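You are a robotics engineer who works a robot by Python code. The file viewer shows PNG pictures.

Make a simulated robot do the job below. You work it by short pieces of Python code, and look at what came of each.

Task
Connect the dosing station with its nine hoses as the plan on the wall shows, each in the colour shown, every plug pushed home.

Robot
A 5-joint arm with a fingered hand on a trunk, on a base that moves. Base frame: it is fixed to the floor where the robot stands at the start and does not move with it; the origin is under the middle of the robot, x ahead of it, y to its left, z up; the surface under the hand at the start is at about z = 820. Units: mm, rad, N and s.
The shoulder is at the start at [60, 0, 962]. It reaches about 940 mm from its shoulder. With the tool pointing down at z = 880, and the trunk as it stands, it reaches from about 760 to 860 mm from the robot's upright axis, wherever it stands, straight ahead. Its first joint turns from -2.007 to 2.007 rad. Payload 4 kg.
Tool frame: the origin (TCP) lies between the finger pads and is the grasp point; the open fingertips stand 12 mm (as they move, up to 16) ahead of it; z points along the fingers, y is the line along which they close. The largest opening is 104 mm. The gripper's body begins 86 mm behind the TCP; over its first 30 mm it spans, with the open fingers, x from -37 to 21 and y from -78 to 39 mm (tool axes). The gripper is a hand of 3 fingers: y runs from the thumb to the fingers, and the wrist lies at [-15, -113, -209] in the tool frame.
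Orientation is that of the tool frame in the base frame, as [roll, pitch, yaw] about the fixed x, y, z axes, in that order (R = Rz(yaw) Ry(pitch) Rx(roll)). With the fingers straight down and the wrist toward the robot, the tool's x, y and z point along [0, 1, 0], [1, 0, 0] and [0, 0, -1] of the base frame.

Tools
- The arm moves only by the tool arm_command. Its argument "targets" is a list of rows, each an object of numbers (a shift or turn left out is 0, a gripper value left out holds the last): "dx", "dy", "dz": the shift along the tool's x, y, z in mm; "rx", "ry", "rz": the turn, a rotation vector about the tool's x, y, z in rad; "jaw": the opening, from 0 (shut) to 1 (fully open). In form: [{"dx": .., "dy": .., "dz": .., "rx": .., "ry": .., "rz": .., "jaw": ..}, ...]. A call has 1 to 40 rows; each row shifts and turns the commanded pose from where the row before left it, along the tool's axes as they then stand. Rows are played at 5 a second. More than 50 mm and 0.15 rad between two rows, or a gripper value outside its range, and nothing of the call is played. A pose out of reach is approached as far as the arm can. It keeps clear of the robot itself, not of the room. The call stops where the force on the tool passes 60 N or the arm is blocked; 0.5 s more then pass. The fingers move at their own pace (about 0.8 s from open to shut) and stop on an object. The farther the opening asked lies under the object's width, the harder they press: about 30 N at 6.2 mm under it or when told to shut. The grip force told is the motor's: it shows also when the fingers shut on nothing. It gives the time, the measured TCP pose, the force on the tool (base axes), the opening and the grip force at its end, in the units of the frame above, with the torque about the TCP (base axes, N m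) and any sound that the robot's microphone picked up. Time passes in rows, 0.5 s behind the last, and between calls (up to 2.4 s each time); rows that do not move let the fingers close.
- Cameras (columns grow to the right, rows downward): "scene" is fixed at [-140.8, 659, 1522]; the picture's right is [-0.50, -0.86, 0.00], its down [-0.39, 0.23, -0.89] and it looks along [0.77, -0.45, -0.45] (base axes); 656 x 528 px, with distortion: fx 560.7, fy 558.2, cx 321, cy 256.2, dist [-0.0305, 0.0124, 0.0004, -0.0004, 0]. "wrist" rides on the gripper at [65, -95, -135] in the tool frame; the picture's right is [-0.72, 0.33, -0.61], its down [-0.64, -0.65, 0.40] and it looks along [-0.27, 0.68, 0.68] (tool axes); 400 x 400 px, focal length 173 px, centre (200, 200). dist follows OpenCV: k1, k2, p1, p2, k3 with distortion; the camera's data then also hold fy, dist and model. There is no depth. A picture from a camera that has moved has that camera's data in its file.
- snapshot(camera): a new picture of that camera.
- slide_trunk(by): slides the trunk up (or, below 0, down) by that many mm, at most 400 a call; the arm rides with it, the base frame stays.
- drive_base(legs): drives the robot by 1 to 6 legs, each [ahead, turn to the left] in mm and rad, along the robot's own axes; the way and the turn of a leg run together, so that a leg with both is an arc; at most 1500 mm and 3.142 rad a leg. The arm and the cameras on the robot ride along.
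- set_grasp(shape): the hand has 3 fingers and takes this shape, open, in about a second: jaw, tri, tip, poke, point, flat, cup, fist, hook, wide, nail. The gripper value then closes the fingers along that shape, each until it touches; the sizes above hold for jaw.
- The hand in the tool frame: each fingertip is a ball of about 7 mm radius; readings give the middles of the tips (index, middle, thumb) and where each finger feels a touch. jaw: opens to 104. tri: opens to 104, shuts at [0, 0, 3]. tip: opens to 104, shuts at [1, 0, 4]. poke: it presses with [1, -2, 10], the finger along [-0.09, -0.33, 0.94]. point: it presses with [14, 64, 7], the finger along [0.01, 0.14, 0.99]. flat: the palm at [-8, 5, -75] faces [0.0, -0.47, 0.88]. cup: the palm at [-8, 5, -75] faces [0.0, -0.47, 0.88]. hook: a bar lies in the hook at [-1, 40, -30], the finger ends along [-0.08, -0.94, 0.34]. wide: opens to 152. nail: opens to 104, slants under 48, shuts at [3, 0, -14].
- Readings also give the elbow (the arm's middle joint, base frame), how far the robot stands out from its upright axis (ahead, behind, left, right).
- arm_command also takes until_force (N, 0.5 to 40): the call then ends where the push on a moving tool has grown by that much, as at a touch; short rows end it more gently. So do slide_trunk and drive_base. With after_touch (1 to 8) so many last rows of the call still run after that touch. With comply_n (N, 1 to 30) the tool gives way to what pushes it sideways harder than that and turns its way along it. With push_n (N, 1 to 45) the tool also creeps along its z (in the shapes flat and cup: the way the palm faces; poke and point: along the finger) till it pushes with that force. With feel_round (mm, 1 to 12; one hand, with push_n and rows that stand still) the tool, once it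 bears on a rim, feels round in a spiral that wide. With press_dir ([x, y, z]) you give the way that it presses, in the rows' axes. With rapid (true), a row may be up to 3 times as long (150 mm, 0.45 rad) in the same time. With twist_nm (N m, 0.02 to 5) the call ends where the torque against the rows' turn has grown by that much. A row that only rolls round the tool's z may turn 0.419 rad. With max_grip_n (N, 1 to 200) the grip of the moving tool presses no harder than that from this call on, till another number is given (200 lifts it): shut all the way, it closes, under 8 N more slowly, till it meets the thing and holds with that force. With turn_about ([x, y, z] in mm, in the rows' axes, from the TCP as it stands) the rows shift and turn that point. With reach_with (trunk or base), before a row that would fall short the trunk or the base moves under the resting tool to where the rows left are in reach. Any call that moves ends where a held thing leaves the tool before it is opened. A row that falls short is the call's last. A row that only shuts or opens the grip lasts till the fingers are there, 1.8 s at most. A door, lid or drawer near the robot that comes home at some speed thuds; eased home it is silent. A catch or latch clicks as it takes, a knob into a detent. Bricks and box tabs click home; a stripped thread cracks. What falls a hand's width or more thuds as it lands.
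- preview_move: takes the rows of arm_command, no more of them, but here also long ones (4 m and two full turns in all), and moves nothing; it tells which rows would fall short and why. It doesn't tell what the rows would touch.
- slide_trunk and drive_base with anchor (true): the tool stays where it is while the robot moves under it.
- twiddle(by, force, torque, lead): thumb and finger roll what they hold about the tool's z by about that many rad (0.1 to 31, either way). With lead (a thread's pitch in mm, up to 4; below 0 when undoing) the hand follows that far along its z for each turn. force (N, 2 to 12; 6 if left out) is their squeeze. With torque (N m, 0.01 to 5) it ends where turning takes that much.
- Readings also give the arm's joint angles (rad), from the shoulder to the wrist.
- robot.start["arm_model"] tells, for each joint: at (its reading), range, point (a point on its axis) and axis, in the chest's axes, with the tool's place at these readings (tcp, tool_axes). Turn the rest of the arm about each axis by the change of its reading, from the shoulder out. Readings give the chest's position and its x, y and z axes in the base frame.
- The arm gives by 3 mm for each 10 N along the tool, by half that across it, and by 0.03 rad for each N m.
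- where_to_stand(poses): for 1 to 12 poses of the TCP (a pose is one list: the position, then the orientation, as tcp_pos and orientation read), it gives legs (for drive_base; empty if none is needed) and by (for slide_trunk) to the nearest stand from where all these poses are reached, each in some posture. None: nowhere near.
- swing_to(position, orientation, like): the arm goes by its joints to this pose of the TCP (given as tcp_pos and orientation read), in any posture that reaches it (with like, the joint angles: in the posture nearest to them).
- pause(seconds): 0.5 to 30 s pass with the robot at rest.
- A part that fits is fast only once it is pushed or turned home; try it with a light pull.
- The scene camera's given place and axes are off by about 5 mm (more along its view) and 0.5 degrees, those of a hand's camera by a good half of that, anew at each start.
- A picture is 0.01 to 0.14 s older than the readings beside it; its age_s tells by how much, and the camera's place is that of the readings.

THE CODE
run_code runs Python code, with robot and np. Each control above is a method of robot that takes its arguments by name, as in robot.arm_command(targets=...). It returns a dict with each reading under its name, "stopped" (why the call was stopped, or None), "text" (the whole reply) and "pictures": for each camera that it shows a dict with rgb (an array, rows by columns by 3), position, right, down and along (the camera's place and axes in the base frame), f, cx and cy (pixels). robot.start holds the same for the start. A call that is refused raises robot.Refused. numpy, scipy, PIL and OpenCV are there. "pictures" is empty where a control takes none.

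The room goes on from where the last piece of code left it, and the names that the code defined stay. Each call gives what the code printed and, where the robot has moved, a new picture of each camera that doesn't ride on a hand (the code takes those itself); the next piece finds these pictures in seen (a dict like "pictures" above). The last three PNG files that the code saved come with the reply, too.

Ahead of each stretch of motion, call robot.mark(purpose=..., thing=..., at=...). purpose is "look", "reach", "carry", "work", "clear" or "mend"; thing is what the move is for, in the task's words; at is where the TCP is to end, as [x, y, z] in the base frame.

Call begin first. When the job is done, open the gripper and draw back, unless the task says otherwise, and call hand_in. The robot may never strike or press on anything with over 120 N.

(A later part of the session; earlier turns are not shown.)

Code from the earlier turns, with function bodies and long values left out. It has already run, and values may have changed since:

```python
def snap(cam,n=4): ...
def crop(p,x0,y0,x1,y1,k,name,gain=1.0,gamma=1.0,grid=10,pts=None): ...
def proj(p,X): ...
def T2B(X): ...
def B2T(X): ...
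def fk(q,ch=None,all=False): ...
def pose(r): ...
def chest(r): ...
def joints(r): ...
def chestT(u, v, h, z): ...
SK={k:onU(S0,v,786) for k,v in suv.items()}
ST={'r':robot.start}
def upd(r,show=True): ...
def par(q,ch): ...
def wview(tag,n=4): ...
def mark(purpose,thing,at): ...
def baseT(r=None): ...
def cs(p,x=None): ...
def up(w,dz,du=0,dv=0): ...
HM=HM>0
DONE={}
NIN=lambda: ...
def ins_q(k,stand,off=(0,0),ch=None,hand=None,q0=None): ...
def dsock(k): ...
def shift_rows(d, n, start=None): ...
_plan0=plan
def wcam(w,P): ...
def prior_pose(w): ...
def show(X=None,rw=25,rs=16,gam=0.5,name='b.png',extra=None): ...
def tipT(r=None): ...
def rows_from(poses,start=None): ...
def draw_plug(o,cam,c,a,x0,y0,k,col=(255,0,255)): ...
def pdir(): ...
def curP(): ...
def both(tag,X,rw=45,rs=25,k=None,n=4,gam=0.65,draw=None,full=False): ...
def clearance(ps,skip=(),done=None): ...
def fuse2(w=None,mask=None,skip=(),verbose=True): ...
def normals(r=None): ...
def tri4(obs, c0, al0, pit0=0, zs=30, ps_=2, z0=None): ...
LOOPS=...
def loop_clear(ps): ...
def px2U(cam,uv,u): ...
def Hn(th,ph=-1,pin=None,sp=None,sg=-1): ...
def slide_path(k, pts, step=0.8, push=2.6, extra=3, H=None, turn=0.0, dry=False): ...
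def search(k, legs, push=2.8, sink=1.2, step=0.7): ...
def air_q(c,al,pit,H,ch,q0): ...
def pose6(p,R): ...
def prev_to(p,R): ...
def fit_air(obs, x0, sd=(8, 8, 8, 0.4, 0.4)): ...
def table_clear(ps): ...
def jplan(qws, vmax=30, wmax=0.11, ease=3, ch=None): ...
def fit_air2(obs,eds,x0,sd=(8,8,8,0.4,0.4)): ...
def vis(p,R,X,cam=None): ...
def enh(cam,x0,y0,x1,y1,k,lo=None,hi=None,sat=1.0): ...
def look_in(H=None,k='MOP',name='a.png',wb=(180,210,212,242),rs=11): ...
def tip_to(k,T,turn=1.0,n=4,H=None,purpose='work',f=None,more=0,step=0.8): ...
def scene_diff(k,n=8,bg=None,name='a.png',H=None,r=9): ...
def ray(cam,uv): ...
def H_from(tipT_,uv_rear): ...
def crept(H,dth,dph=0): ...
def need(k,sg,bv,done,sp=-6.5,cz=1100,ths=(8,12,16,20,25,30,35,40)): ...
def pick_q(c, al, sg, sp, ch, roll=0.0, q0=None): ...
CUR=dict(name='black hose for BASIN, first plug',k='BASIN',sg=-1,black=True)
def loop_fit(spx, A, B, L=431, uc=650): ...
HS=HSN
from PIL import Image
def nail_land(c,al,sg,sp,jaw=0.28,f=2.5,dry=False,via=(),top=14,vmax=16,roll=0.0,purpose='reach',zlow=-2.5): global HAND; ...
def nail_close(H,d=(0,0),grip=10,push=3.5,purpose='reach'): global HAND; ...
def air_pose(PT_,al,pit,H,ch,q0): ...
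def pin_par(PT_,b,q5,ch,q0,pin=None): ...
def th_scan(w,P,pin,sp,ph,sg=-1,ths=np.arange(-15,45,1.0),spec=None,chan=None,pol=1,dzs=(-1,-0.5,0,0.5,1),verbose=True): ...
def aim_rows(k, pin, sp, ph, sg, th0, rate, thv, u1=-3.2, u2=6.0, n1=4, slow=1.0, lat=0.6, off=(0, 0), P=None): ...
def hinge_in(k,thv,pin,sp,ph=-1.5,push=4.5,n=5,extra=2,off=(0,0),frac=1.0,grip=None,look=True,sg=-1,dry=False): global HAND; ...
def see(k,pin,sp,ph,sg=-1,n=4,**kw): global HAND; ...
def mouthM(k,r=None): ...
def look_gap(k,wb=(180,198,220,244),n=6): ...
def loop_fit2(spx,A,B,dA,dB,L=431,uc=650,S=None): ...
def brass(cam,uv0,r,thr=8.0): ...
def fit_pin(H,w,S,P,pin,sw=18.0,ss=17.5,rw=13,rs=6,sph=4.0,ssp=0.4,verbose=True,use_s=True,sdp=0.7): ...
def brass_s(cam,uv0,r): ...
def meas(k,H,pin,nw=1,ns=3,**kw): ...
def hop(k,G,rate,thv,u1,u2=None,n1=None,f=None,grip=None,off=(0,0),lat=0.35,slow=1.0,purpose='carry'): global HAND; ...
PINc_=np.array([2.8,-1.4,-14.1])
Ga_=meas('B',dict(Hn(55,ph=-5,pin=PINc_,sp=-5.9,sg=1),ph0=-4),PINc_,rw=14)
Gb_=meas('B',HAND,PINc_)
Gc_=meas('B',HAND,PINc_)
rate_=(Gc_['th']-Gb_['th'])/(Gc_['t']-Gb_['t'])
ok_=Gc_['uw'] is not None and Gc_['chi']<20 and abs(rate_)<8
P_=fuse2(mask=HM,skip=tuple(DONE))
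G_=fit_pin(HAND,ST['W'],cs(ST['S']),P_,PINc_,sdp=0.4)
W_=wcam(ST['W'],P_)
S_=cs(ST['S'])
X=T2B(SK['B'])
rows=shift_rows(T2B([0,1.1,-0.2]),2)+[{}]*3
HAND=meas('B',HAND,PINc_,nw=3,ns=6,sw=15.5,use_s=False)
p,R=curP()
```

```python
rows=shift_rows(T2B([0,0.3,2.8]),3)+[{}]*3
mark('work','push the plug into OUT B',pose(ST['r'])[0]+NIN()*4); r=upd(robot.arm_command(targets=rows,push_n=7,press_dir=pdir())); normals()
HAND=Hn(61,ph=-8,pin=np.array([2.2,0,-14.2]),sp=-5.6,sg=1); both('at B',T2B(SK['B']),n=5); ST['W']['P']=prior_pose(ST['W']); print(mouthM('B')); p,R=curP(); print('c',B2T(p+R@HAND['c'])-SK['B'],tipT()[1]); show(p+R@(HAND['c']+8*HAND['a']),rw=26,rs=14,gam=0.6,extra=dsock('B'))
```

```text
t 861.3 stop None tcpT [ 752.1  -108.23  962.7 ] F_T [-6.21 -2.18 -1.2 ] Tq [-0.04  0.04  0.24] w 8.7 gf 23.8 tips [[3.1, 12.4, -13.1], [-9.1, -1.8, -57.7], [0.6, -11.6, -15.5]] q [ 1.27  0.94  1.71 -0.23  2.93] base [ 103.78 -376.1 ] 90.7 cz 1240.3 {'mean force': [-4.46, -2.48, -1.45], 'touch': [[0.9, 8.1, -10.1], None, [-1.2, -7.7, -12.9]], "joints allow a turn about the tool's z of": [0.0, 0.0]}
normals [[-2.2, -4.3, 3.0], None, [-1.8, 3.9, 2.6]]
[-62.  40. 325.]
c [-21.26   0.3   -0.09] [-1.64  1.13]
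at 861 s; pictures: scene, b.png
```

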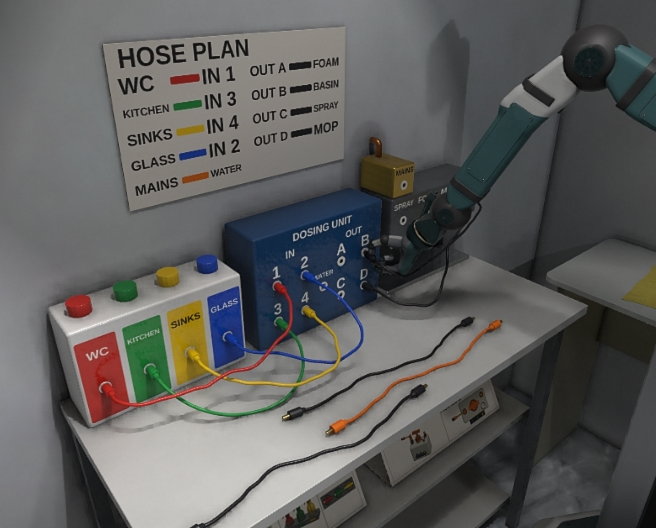

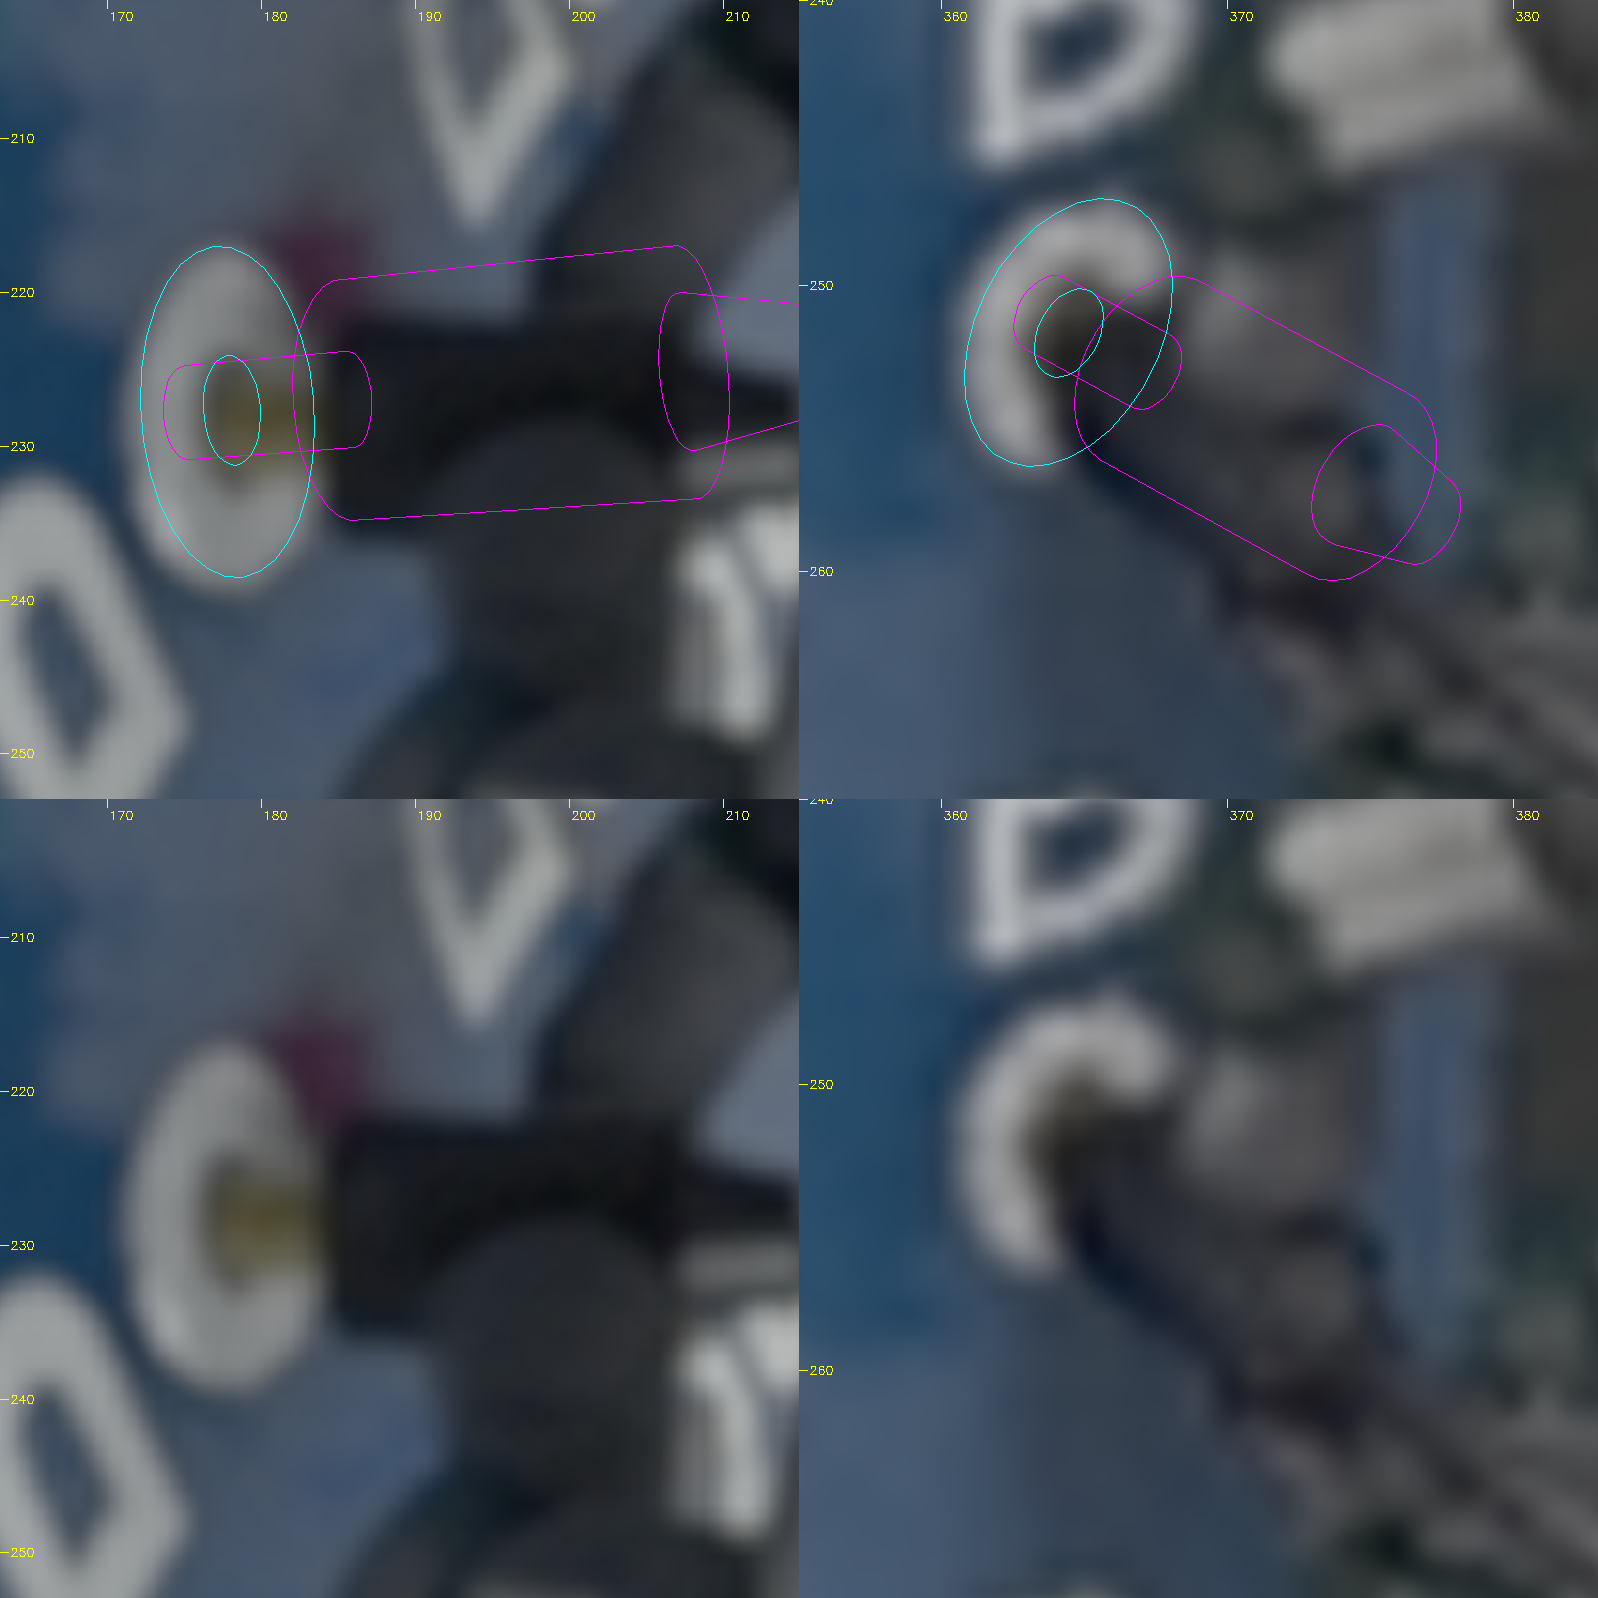

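```python
rows=shift_rows(T2B([0,-3.6,1.2]),4)+[{}]*3
mark('work','push the plug into OUT B',pose(ST['r'])[0]+NIN()*4); r=upd(robot.arm_command(targets=rows,push_n=7,press_dir=pdir())); normals()
def axis_view(k,gap=5.5,wc=None,n=5,rw=26,rs=14):
    both('at '+k,T2B(SK[k]),n=n); ST['W']['P']=prior_pose(ST['W']); print('M',mouthM(k)); p,R=curP(); out=[]; X=T2B(SK[k])-NIN()*(11+gap)
    for cam,r_ in ((wcam(ST['W'],(p,R)),rw),(cs(ST['S']),rs)):
        c=proj(cam,X)[0].round(); kk=400/r_; o=crop(cam,c[0]-r_,c[1]-r_,c[0]+r_,c[1]+r_,kk,None,gamma=0.5); o2=o.copy(); draw_plug(o,cam,X,NIN(),c[0]-r_,c[1]-r_,kk,col=(0,255,0)); dsock(k)(o,cam,c[0]-r_,c[1]-r_,kk); out.append(np.vstack([o[:799,:799],o2[:799,:799]]))
    Image.fromarray(np.hstack(out)).save('b.png')
axis_view('B')
```

```text
t 862.9 stop None tcpT [ 753.57 -111.8   961.7 ] F_T [-6.72  1.04 -1.2 ] Tq [-0.04  0.07  0.22] w 8.6 gf 23.5 tips [[3.1, 12.4, -13.1], [-8.4, -0.9, -59.3], [0.6, -11.6, -15.5]] q [ 1.27  0.94  1.71 -0.22  2.93] base [ 103.78 -376.1 ] 90.7 cz 1240.3 {'mean force': [-5.21, -0.4, -2.21], 'touch': [[-0.1, 7.8, -10.0], None, [-1.0, -8.3, -11.6]], "joints allow a turn about the tool's z of": [0.0, 0.0]}
normals [[-3.2, -4.6, 3.1], None, [-1.6, 3.3, 3.9]]
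M [-43.  76. 242.]
at 863 s; pictures: scene, b.png
```

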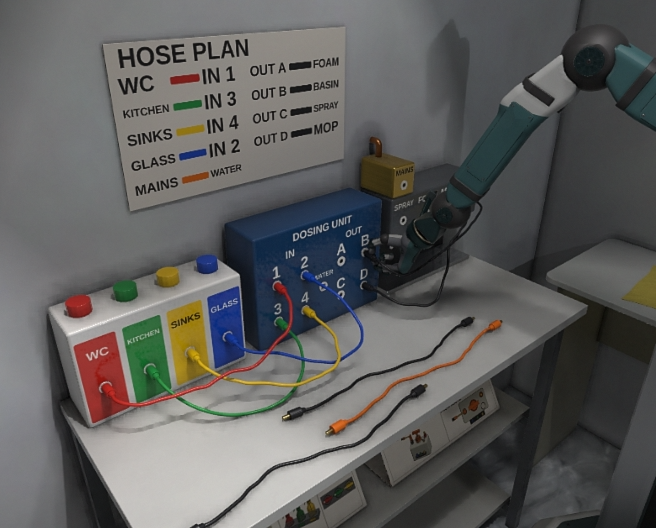

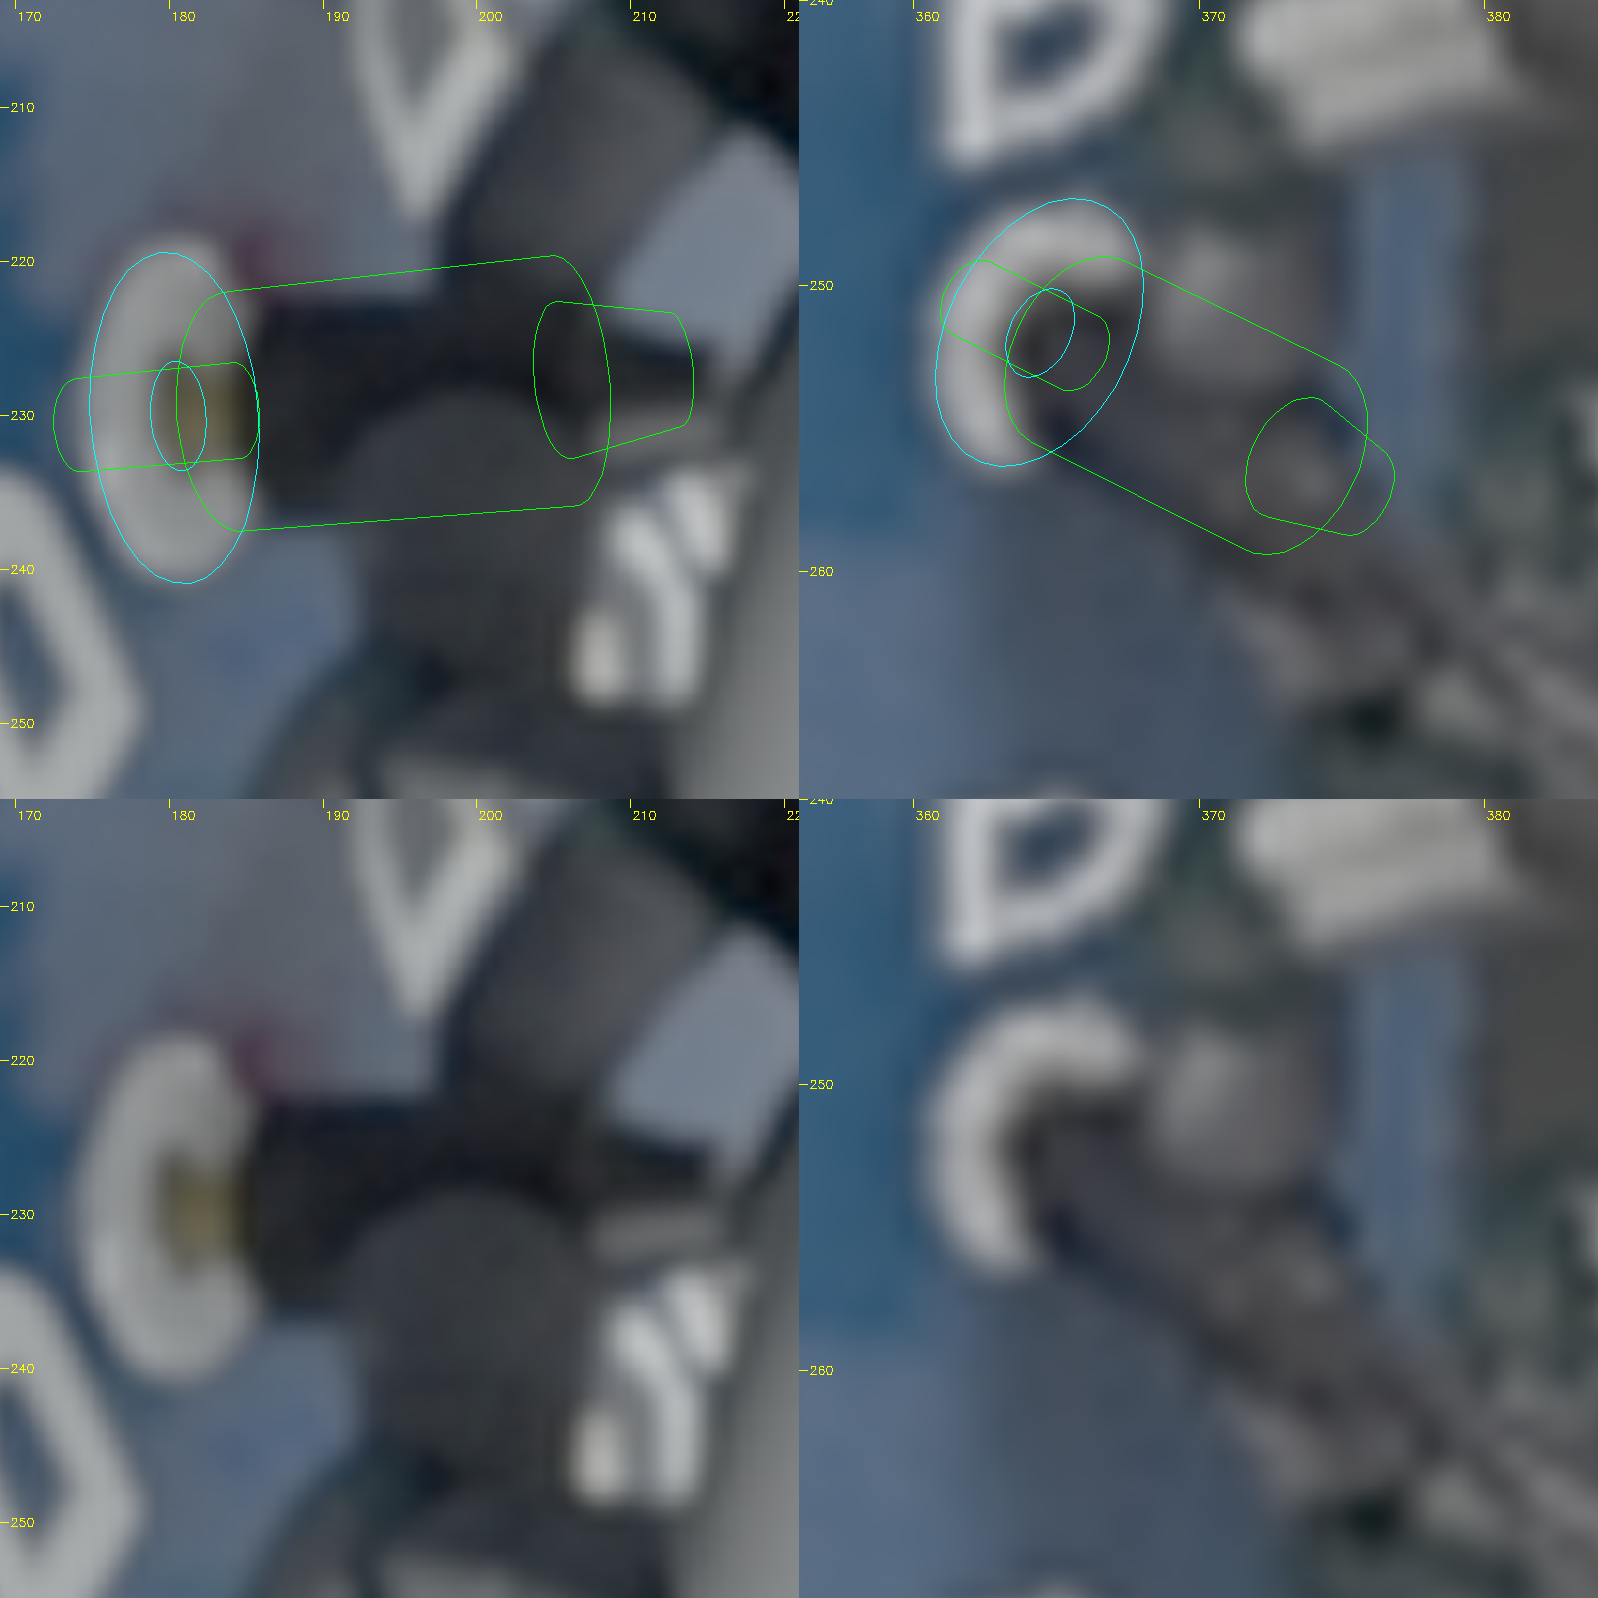

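```python
rows=shift_rows(T2B([0,-1.9,0.7]),2)+[{}]*4
mark('work','push the plug into OUT B',pose(ST['r'])[0]+NIN()*4); r=upd(robot.arm_command(targets=rows,push_n=11,press_dir=pdir())); normals(); print(r.get('heard')); axis_view('B')
```

```text
t 864.3 stop None tcpT [ 756.51 -113.67  963.  ] F_T [-9.93  3.16 -3.4 ] Tq [-0.02  0.06  0.18] w 8.6 gf 24.0 tips [[3.1, 12.4, -13.1], [-8.4, -0.9, -59.3], [0.0, -12.0, -15.4]] q [ 1.28  0.94  1.7  -0.21  2.92] base [ 103.78 -376.1 ] 90.7 cz 1240.3 {'mean force': [-8.76, 0.22, -2.59], 'touch': [[0.3, 8.6, -9.5], None, [-0.4, -8.1, -12.4]], "joints allow a turn about the tool's z of": [0.0, 0.0]}
normals [[-2.8, -3.8, 3.6], None, [-0.4, 3.9, 3.0]]
None
M [-27.  49. 186.]
at 864 s; pictures: scene, b.png
```

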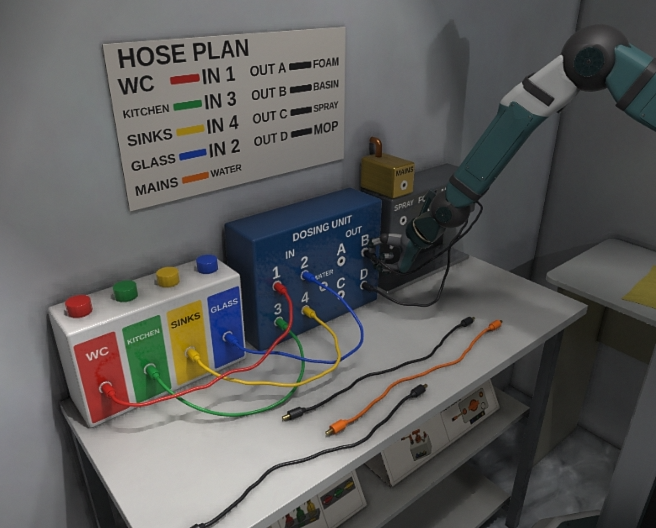

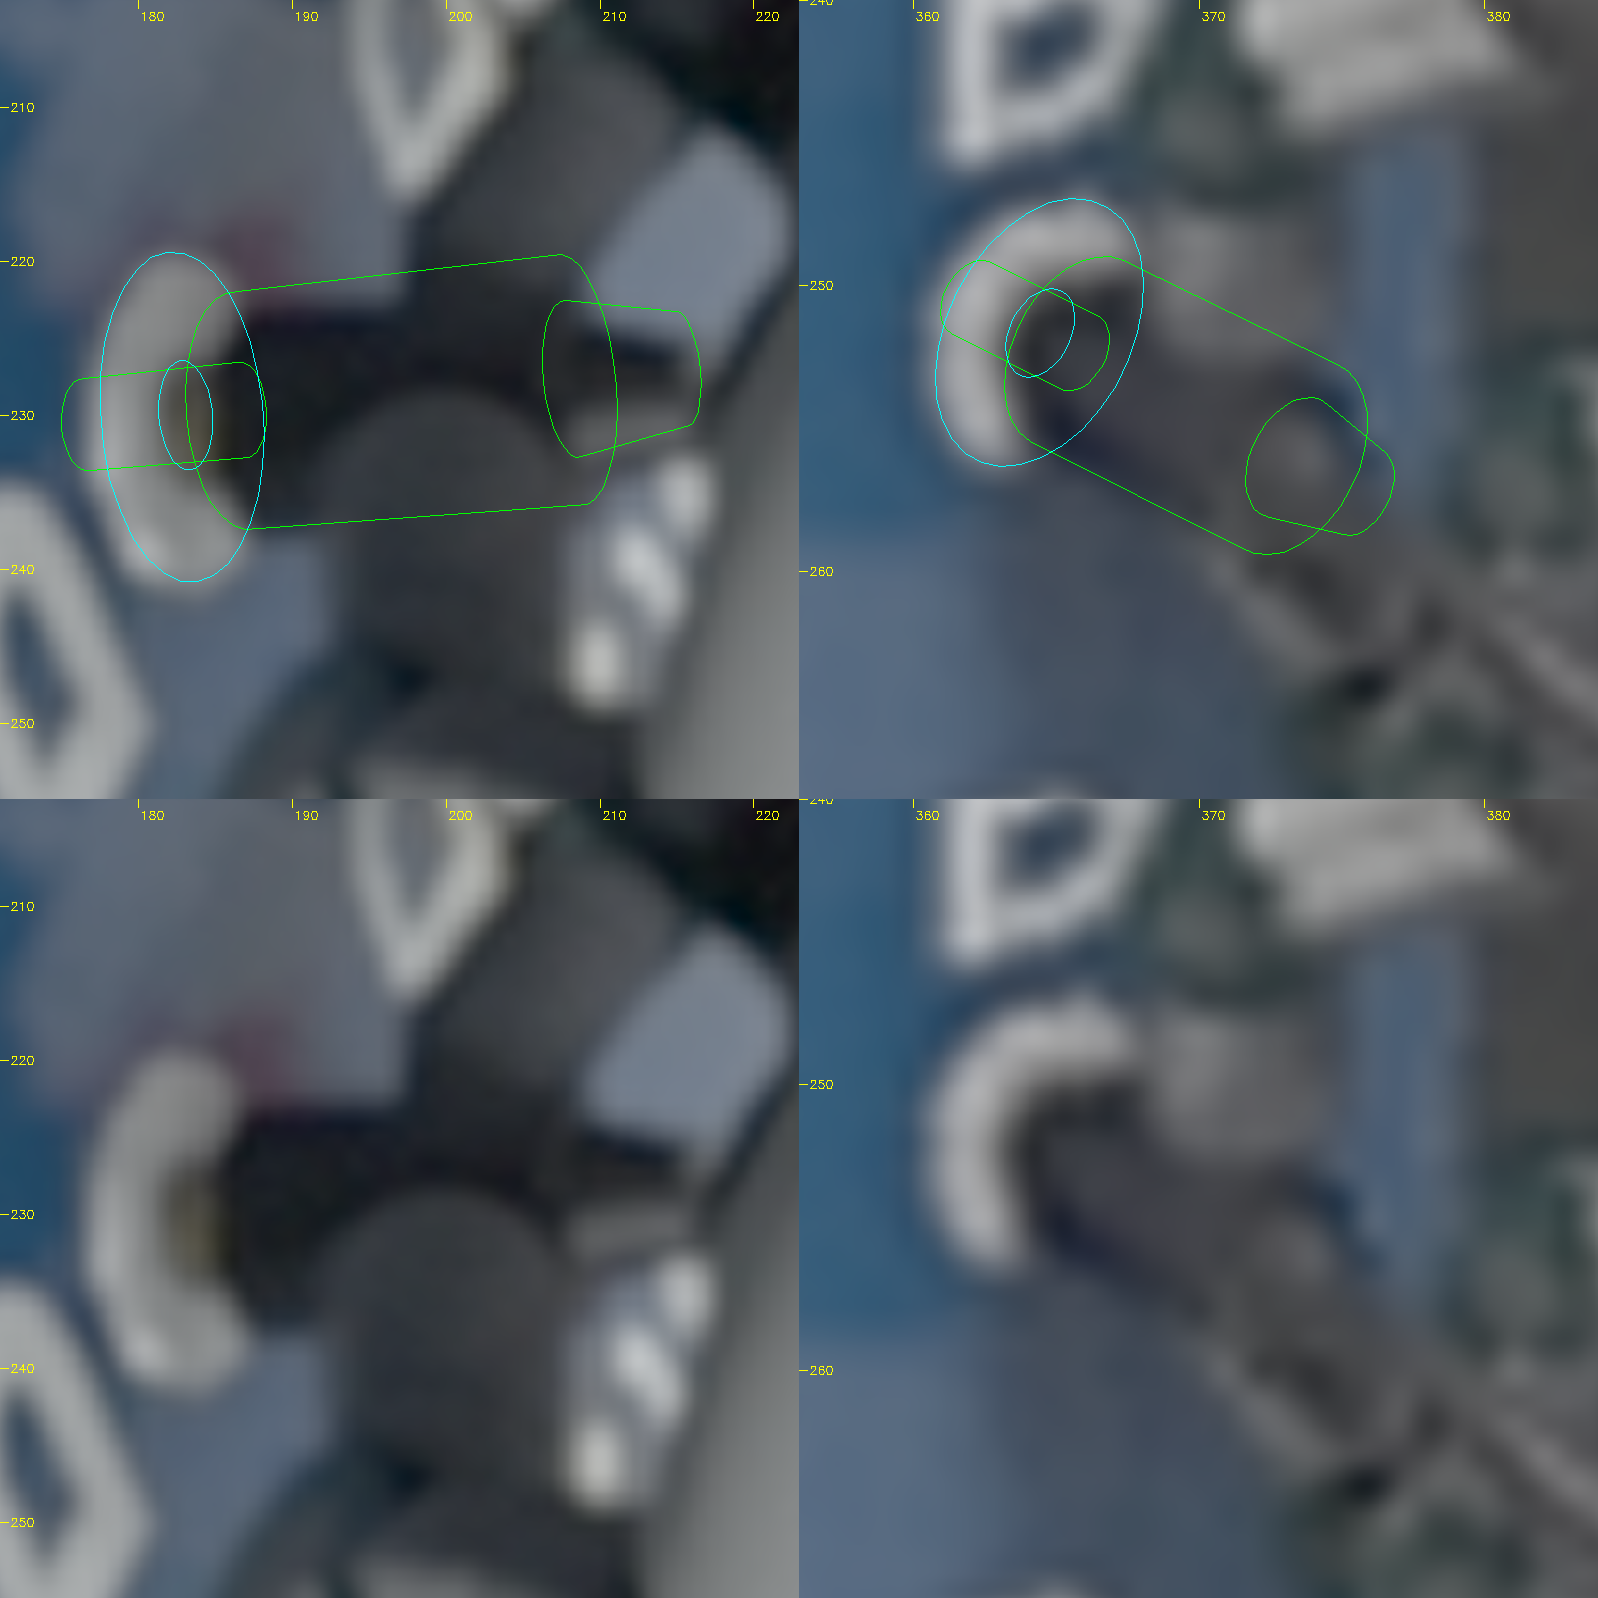

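```python
rows=shift_rows(T2B([0,1.0,-0.2]),2)+[{}]*6
mark('work','push the plug home in OUT B',pose(ST['r'])[0]+NIN()*8); r=upd(robot.arm_command(targets=rows,push_n=28,press_dir=pdir())); normals(); print('HEARD',r.get('heard')); axis_view('B',gap=0.6)
```

```text
t 866.2 stop None tcpT [ 764.61 -113.01  963.2 ] F_T [-27.13  -1.37   0.4 ] Tq [-0.04  0.05  0.15] w 10.0 gf 24.7 tips [[2.9, 13.5, -13.4], [-8.4, -0.9, -59.3], [-1.1, -11.9, -16.3]] q [ 1.28  0.96  1.66 -0.18  2.92] base [ 103.78 -376.1 ] 90.7 cz 1238.8 {'mean force': [-22.02, -4.65, 0.12], 'touch': [[-0.7, 8.5, -8.4], None, [-2.0, -6.7, -13.1]], "joints allow a turn about the tool's z of": [0.0, 0.0], 'heard': 'snap'}
normals [[-3.6, -5.0, 5.0], None, [-0.9, 5.2, 3.2]]
HEARD snap
M [-46. 134. 260.]
at 866 s; pictures: scene, b.png
```

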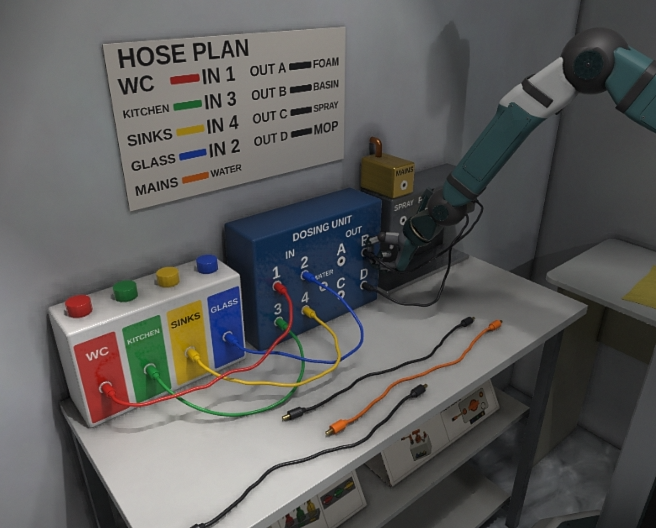

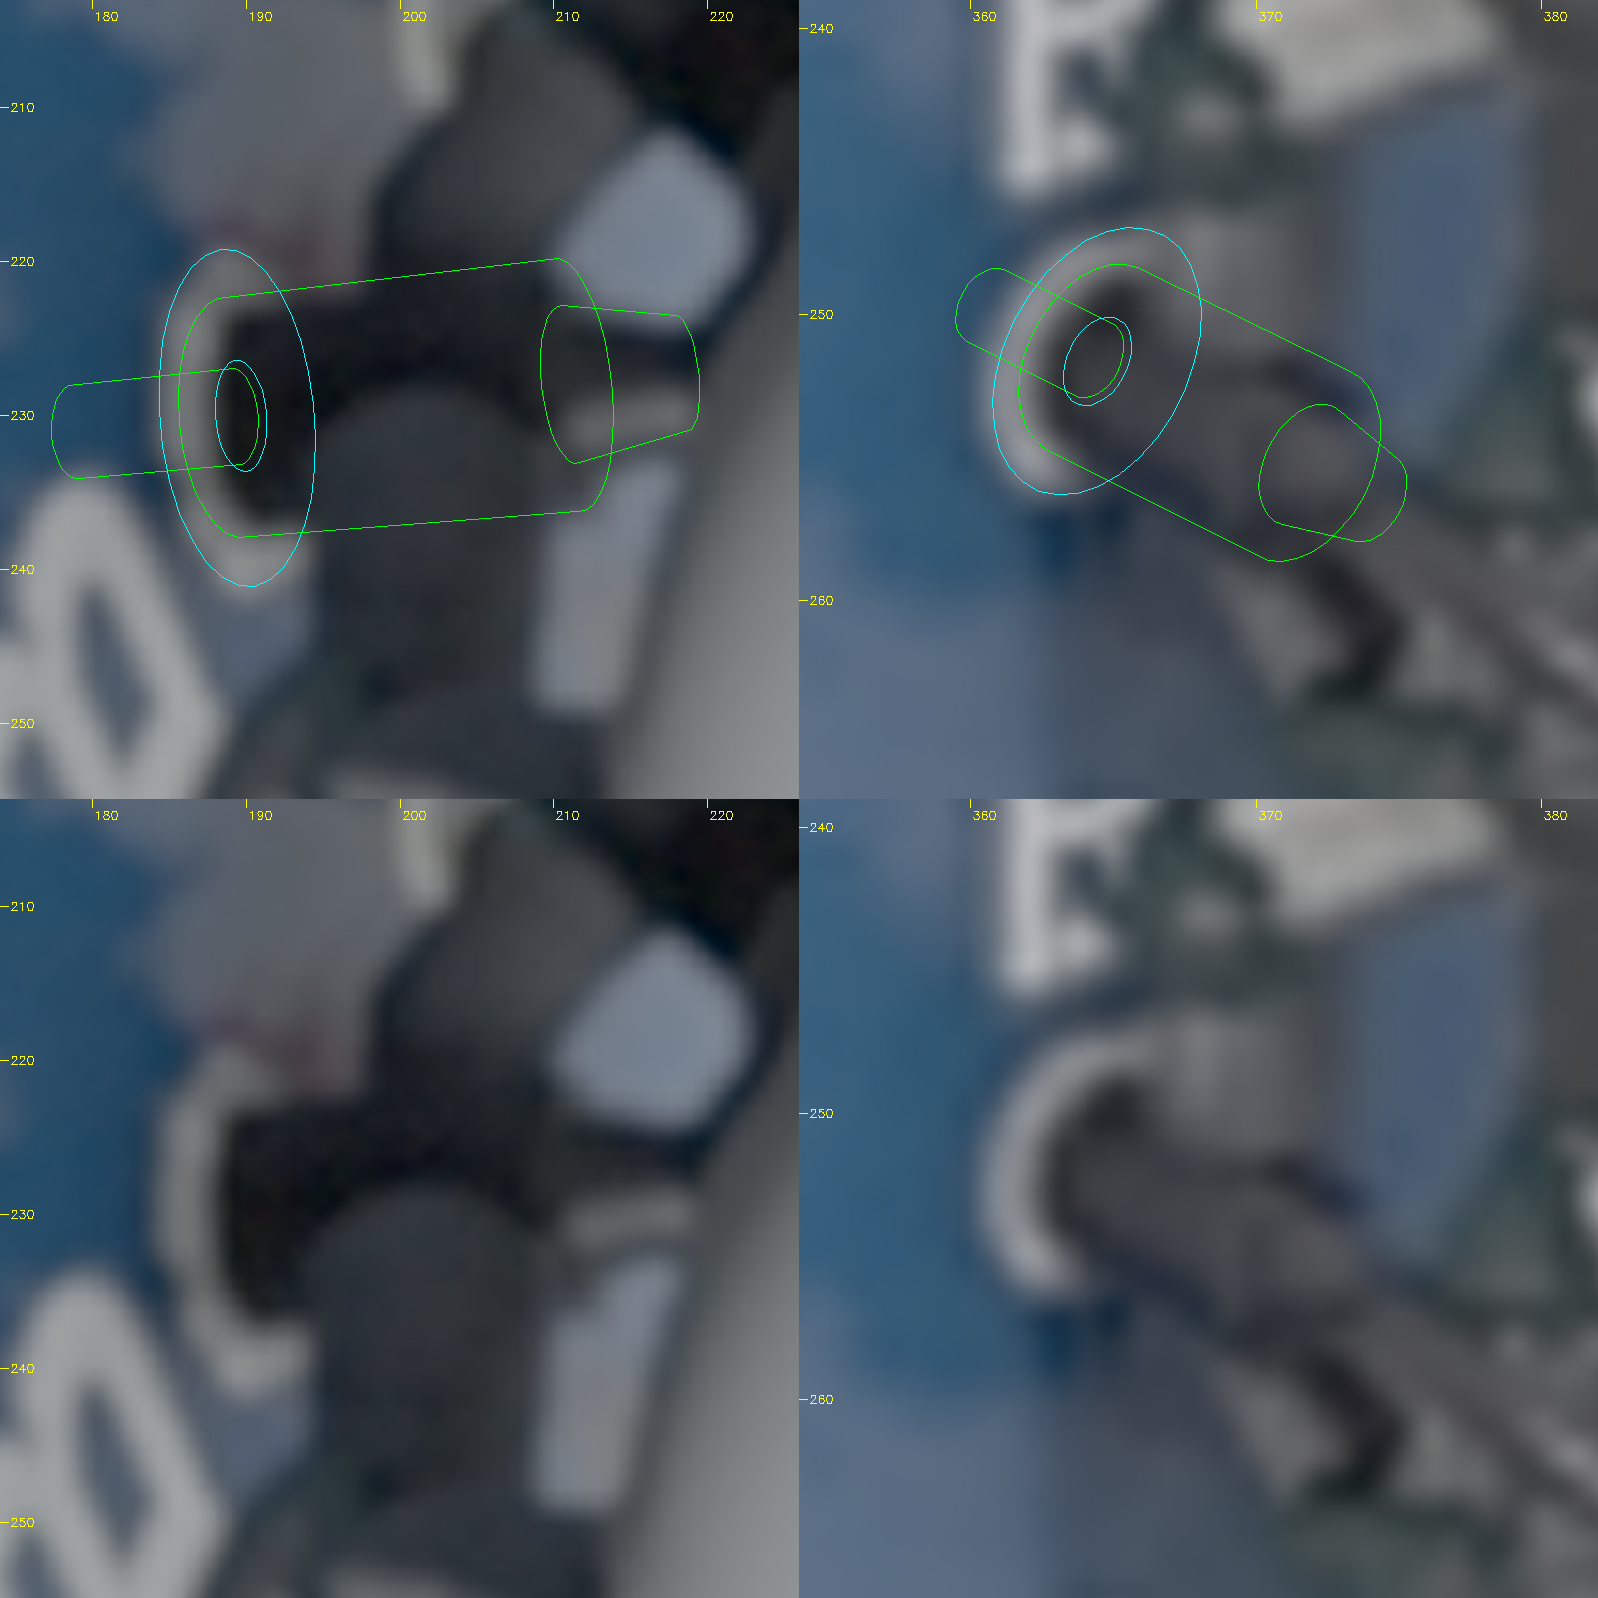

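```python
DONE['B']='black'
D0=dict(DONE); ths=(10,20,30,40,50,60)
need('C',+1,-100,D0,cz=1239,ths=ths); need('C',-1,0,D0,cz=1239,ths=ths)
D1=dict(D0,C=1); need('SPRAY',-1,-175,D1,cz=1239,ths=ths)
D2=dict(D1,SPRAY=1); need('WATER',+1,-100,D2,cz=1239,ths=ths); need('MAINS',-1,-200,dict(D2,WATER=1),cz=1239,ths=ths)
D3=dict(D2,WATER=1,MAINS=1); need('FOAM',-1,-300,D3,cz=1239,ths=ths); need('FOAM',-1,-373,D3,cz=1239,ths=ths); need('FOAM',+1,-373,D3,cz=1239,ths=ths); need('A',+1,-200,dict(D3,FOAM=1),cz=1239,ths=ths)
```

```text
C 1 base -100 
   10: dos (-15.0, 16) | dos -15.0
   20: dos (-9.4, 16) | dos -14.9
   30: plug D (5.6, 4) | plug D 3.3
   40: plug D (4.5, 6) | plug D 4.5
   50: plug D (2.2, 6) | plug D 2.1
   60: plug D (9.3, 6) | plug D 7.7
C -1 base 0 
   10: dos (-3.0, 54) | dos -3.0
   20: dos (7.3, 3) | dos 1.8
   30: dos (12.1, 3) | dos 6.6
   40: dos (15.7, 8) | dos 10.2
   50: dos (15.7, 8) | dos 10.2
   60: dos (15.6, 8) | dos 10.1
SPRAY -1 base -175 
   10: mains (-0.4, 78) | disp -3.6
   20: disp (6.5, 3) | disp 1.0
   30: disp (11.3, 3) | disp 5.8
   40: disp (14.9, 8) | disp 9.4
   50: disp (14.9, 8) | disp 9.4
   60: disp (14.8, 8) | disp 9.3
WATER 1 base -100 
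   10: dos (-6.1, 16) | dos -6.1
   20: dos (-1.2, 16) | dos -2.3
   30: plug 2 (13.2, 9) | dos 9.1
   40: plug C (12.1, 4) | dos 9.2
   50: plug C (7.2, 4) | plug C 6.8
   60: plug C (4.0, 4) | plug C 4.0
MAINS -1 base -200 
   10: mains (3.9, 3) | mains -0.9
   20: mains (8.6, 3) | mains 3.5
   30: mains (13.0, 1) | mains 7.5
   40: mains (15.8, 8) | mains 10.3
   50: mains (15.7, 8) | mains 10.2
   60: mains (15.7, 8) | mains 10.2
FOAM -1 base -300 
   10: disp (2.1, 7) | disp -3.4
   20: disp (7.0, 3) | disp 1.5
   30: plug SPRAY (10.2, 7) | disp 6.3
   40: plug SPRAY (6.8, 7) | plug SPRAY 6.8
   50: plug SPRAY (4.6, 7) | plug SPRAY 4.6
   60: plug SPRAY (10.1, 7) | plug SPRAY 9.7
FOAM -1 base -373 
   10: disp (2.1, 7) | disp -3.4
   20: disp (7.0, 3) | disp 1.5
   30: disp (11.8, 3) | disp 6.3
   40: plug SPRAY (10.5, 7) | disp 9.9
   50: plug SPRAY (7.3, 7) | plug SPRAY 7.3
   60: plug SPRAY (9.3, 7) | plug SPRAY 8.8
FOAM 1 base -373 
   10: plug MOP (10.8, 4) | disp 5.8
   20: plug MOP (11.6, 4) | disp 8.7
   30: plug MOP (14.4, 4) | disp 9.1
   40: plug MOP (12.2, 6) | disp 9.2
   50: plug MOP (12.0, 6) | disp 9.2
   60: disp (14.8, 8) | disp 9.3
A 1 base -200 
   10: plug B (1.0, 4) | plug B 1.0
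   20: plug B (2.8, 4) | plug B 2.2
   30: plug B (4.6, 6) | plug B 4.5
   40: plug B (-0.3, 6) | plug B -0.3
   50: plug B (1.0, 6) | plug B 0.9
   60: plug B (13.1, 6) | dos 9.7
at 866 s; pictures: none, as the robot has not moved
```

```python
S_=cs(snap('scene',12)); crop(S_,265,370,365,445,18,'a.png',gamma=0.8,grid=10)
c2L_,al2L_,_=tri4([(S_,[(23,np.array([282.3,418.5]),0.5),(0,np.array([292.8,412.7]),0.5),(-18.5,np.array([302,408.6]),0.7)])],[574,234,828.4],89,zs=0.3,ps_=0.03); print(baseT())
for bv in (-130,-100,-70):
    ch_=chestT(100.5,bv,90.76,1239); q_,H_=pick_q(c2L_,al2L_,+1,-6.3,ch_); ps=[fk(q_,ch_)]; print(bv,q_.round(2),np.degrees(np.arcsin(H_['a'][2])).round(1),loop_clear(ps),table_clear(ps),ins_q('C',0,ch=ch_,hand=Hn(45,ph=-4,sp=-6,sg=1)).round(2),ins_q('C',0,ch=ch_,hand=Hn(62,ph=-4,sp=-6,sg=1)).round(2))
p,R=curP(); X=B2T(p+HS[:17,:3]@R.T); print(np.c_[X,HS[:17,3]].round(0).astype(int).tolist())
```

```text
plug [575.72 229.63 828.4 ] [87.6 -0.1] +- [0.8 0.7 0.3] [2.8 1.6] [-0.2 -0.2  0.6  0.3 -0.5 -0.2  0.  -0.1]
(np.float64(101.27727568424483), np.float64(-372.68104785456626), np.float64(90.7904377961951), np.float64(1238.8))
-130 [ 1.09  1.16  1.85 -0.65  0.7 ] 26.7 {'yellow': (-10.3, 5, 0)} (1.0, 8, 0) [ 1.57  1.08  1.65 -0.14  2.19] [ 1.55  1.12  1.72 -0.42  2.52]
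-100 [ 1.14  1.14  1.9  -0.64  0.63] 23.7 {'yellow': (-10.1, 4, 0)} (1.0, 8, 0) [ 1.62  1.08  1.65 -0.14  2.14] [ 1.6   1.12  1.72 -0.42  2.45]
-70 [ 1.18  1.12  1.93 -0.64  0.56] 20.8 {'yellow': (-9.3, 4, 0)} (1.0, 8, 0) [ 1.67  1.09  1.64 -0.13  2.08] [ 1.65  1.12  1.71 -0.42  2.38]
[[750, -125, 954, 7], [729, -119, 967, 9], [739, -135, 943, 9], [721, -124, 946, 10], [724, -147, 932, 10], [705, -132, 944, 10], [701, -161, 951, 12], [689, -137, 947, 13], [754, -119, 980, 8], [752, -116, 1004, 10], [731, -128, 1008, 12], [711, -138, 1002, 19], [673, -145, 993, 23], [665, -146, 1015, 24], [680, -146, 966, 21], [588, -161, 1116, 42], [683, -208, 1101, 15]]
at 866 s; pictures: a.png
```

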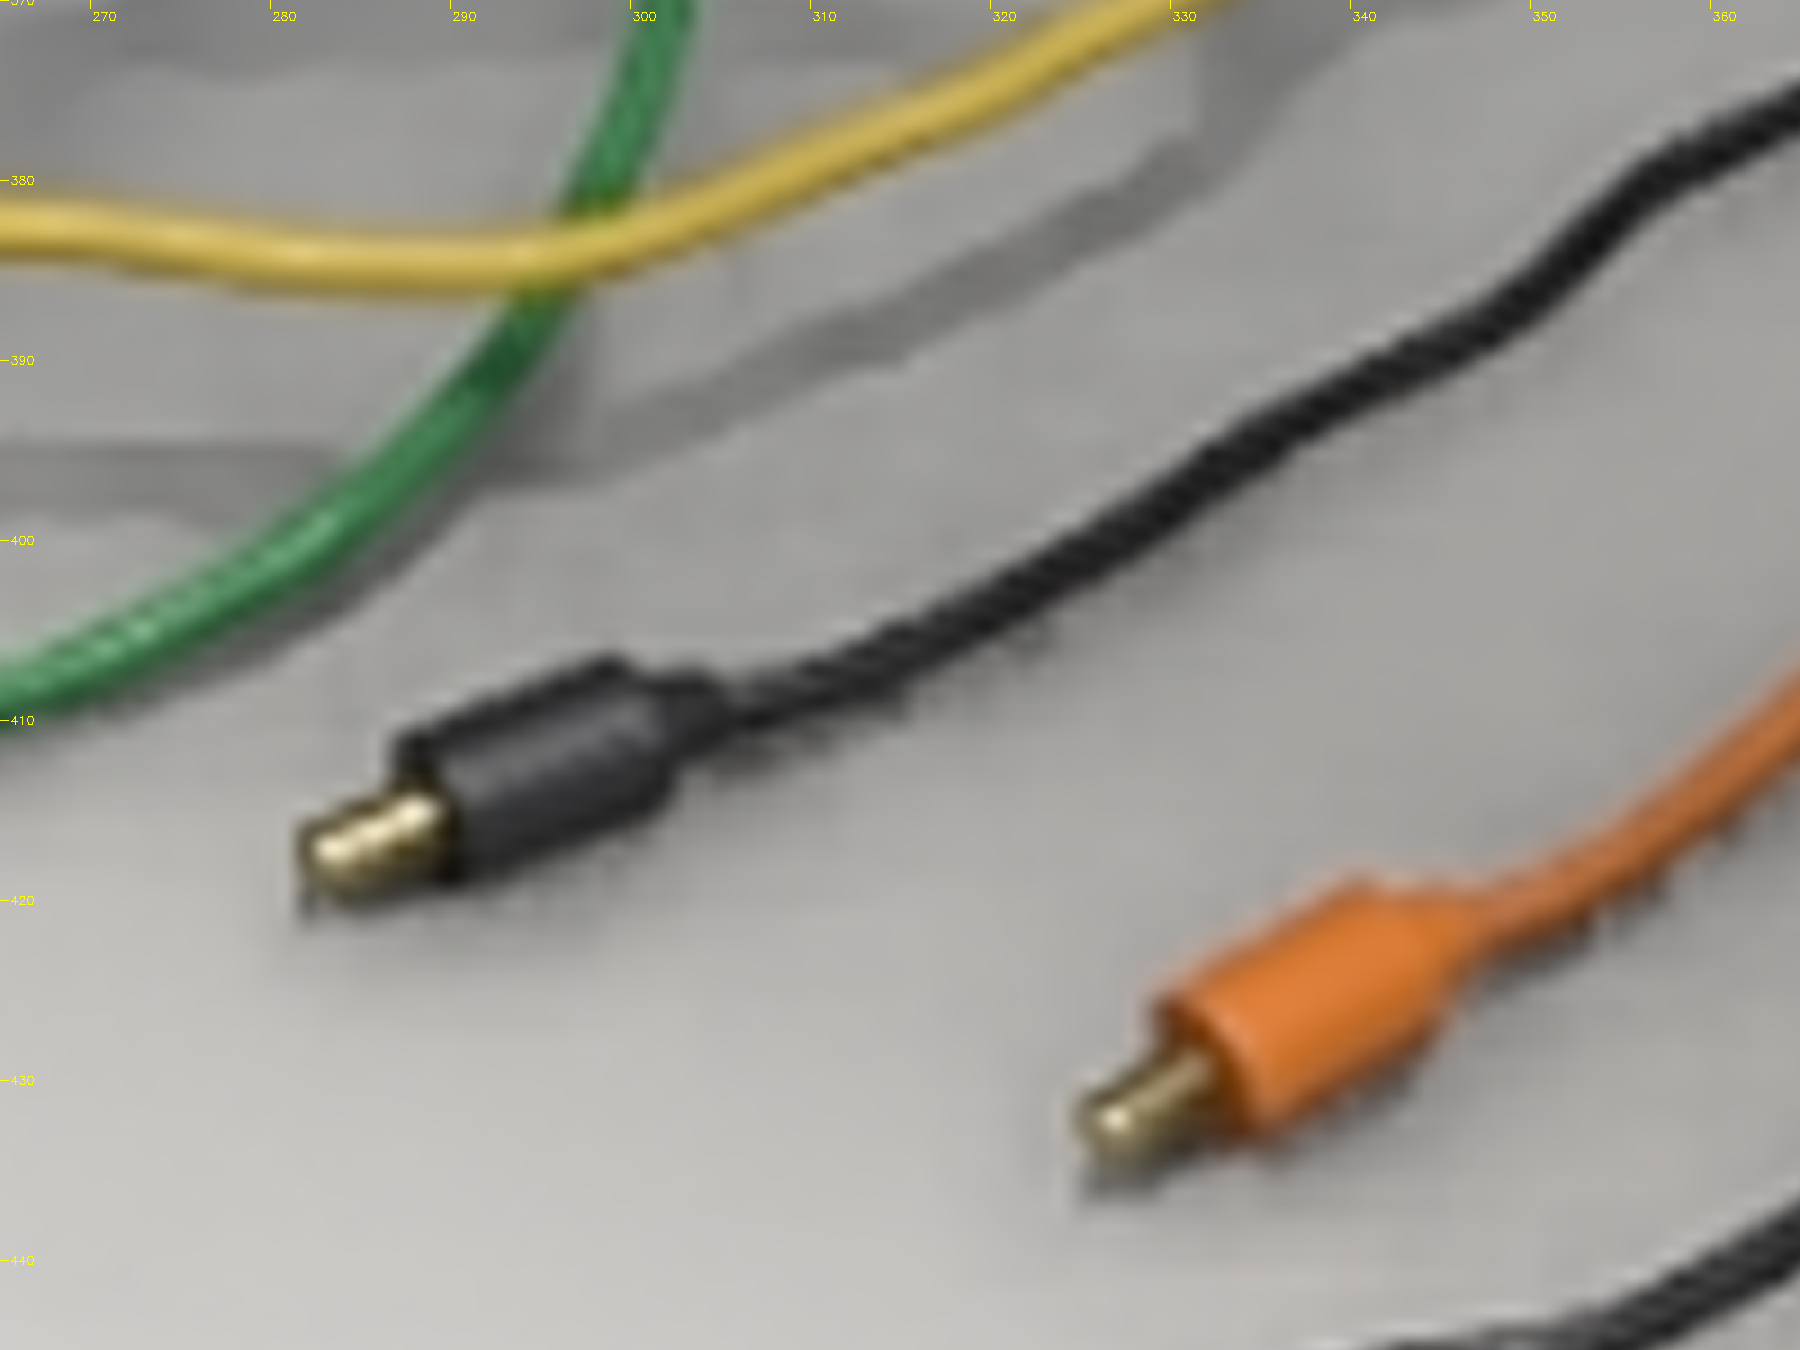

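```python
need('C',+1,-175,D0,cz=1239,ths=(25,30,35,40,50,60))
c2L_=np.array([574.5,230,828.4]); ch=chest(ST['r']); g=par(joints(ST['r']),ch); print(g[3:])
ch_=chestT(98.6,-175,90.79,1239); qP_,HP_=pick_q(c2L_,85,+1,-6.3,ch_); print(qP_.round(2),np.degrees(np.arcsin(HP_['a'][2])).round(1))
gP_=par(qP_,ch); wend=up(gP_,205,-20,-20)
w1=up(g,3,-9,-15); w1[4]-=0.12; w2=up(g,50,-16,-18); w2[4]-=0.45; w2[3]+=0.15; w3=np.r_[T2B([680,-90,1050]),2.6,1.9]
def release2(wps,back=12,jaw=0.33,vmax=30,wmax=0.14,blend=20,purpose='clear',thing='the plug',dry=False,jaw2=None):
    rows=shift_rows(-NIN()*back,2); rows[1]['jaw']=jaw
    qs,ps=_plan0(wps,vmax=vmax,wmax=wmax,blend=blend,ease=2.5); rr=rows_from(ps); mw=max(np.linalg.norm([r['rx'],r['ry'],r['rz']]) for r in rr)
    if jaw2: rr[min(8,len(rr)-1)]['jaw']=jaw2
    rows=rows+[{}]+rr; print(clearance(ps[2:]),loop_clear(ps[3:]),len(rows),round(mw,2),B2T(ps[-1][0])); assert len(rows)<=40 and mw<0.149
    assert 'every row' in robot.preview_move(targets=rows)['text']
    if dry: print(np.array([B2T(p) for p,R in ps]).round(0).astype(int).tolist()); return ps
    mark(purpose,thing,ps[-1][0]); r=upd(robot.arm_command(targets=rows,max_grip_n=18)); print('  err',B2T(pose(r)[0]-ps[-1][0])); return r
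LOOPS.pop('B-BASIN',None); ps=release2([w1,w2,w3,wend],dry=True,vmax=32)
for p_,R_ in ps[:7]: print(B2T(p_+HS[[0,4,7,8,16],:3]@R_.T).round(0).astype(int).tolist())
print(loop_clear([(ps[-1][0]+T2B([0,t,0]),ps[-1][1]) for t in range(0,200,10)]))
```

```text
C 1 base -175 
   25: dos (3.0, 16) | dos -2.5
   30: plug D (5.7, 6) | plug D 4.8
   35: plug D (3.1, 6) | plug D 3.1
   40: plug D (0.8, 6) | plug D 0.8
   50: plug D (1.0, 6) | plug D 0.8
   60: plug D (11.9, 6) | dos 9.7
[2.43 2.92]
[ 1.02  1.21  1.79 -0.71  0.86] 34.9
{'dos': (15.7, 9), 'plug B': (14.8, 0)} {} 21 0.16 [ 559.99   12.08 1021.38]
Traceback (most recent call last):
  File "code586", line 14, in <module>
    LOOPS.pop('B-BASIN',None); ps=release2([w1,w2,w3,wend],dry=True,vmax=32)
                                  ~~~~~~~~^^^^^^^^^^^^^^^^^^^^^^^^^^^^^^^^^^
  File "code586", line 10, in release2
    rows=rows+[{}]+rr; print(clearance(ps[2:]),loop_clear(ps[3:]),len(rows),round(mw,2),B2T(ps[-1][0])); assert len(rows)<=40 and mw<0.149
                                                                                                                ^^^^^^^^^^^^^^^^^^^^^^^^^^
AssertionError
at 866 s; pictures: none, as the robot has not moved
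```

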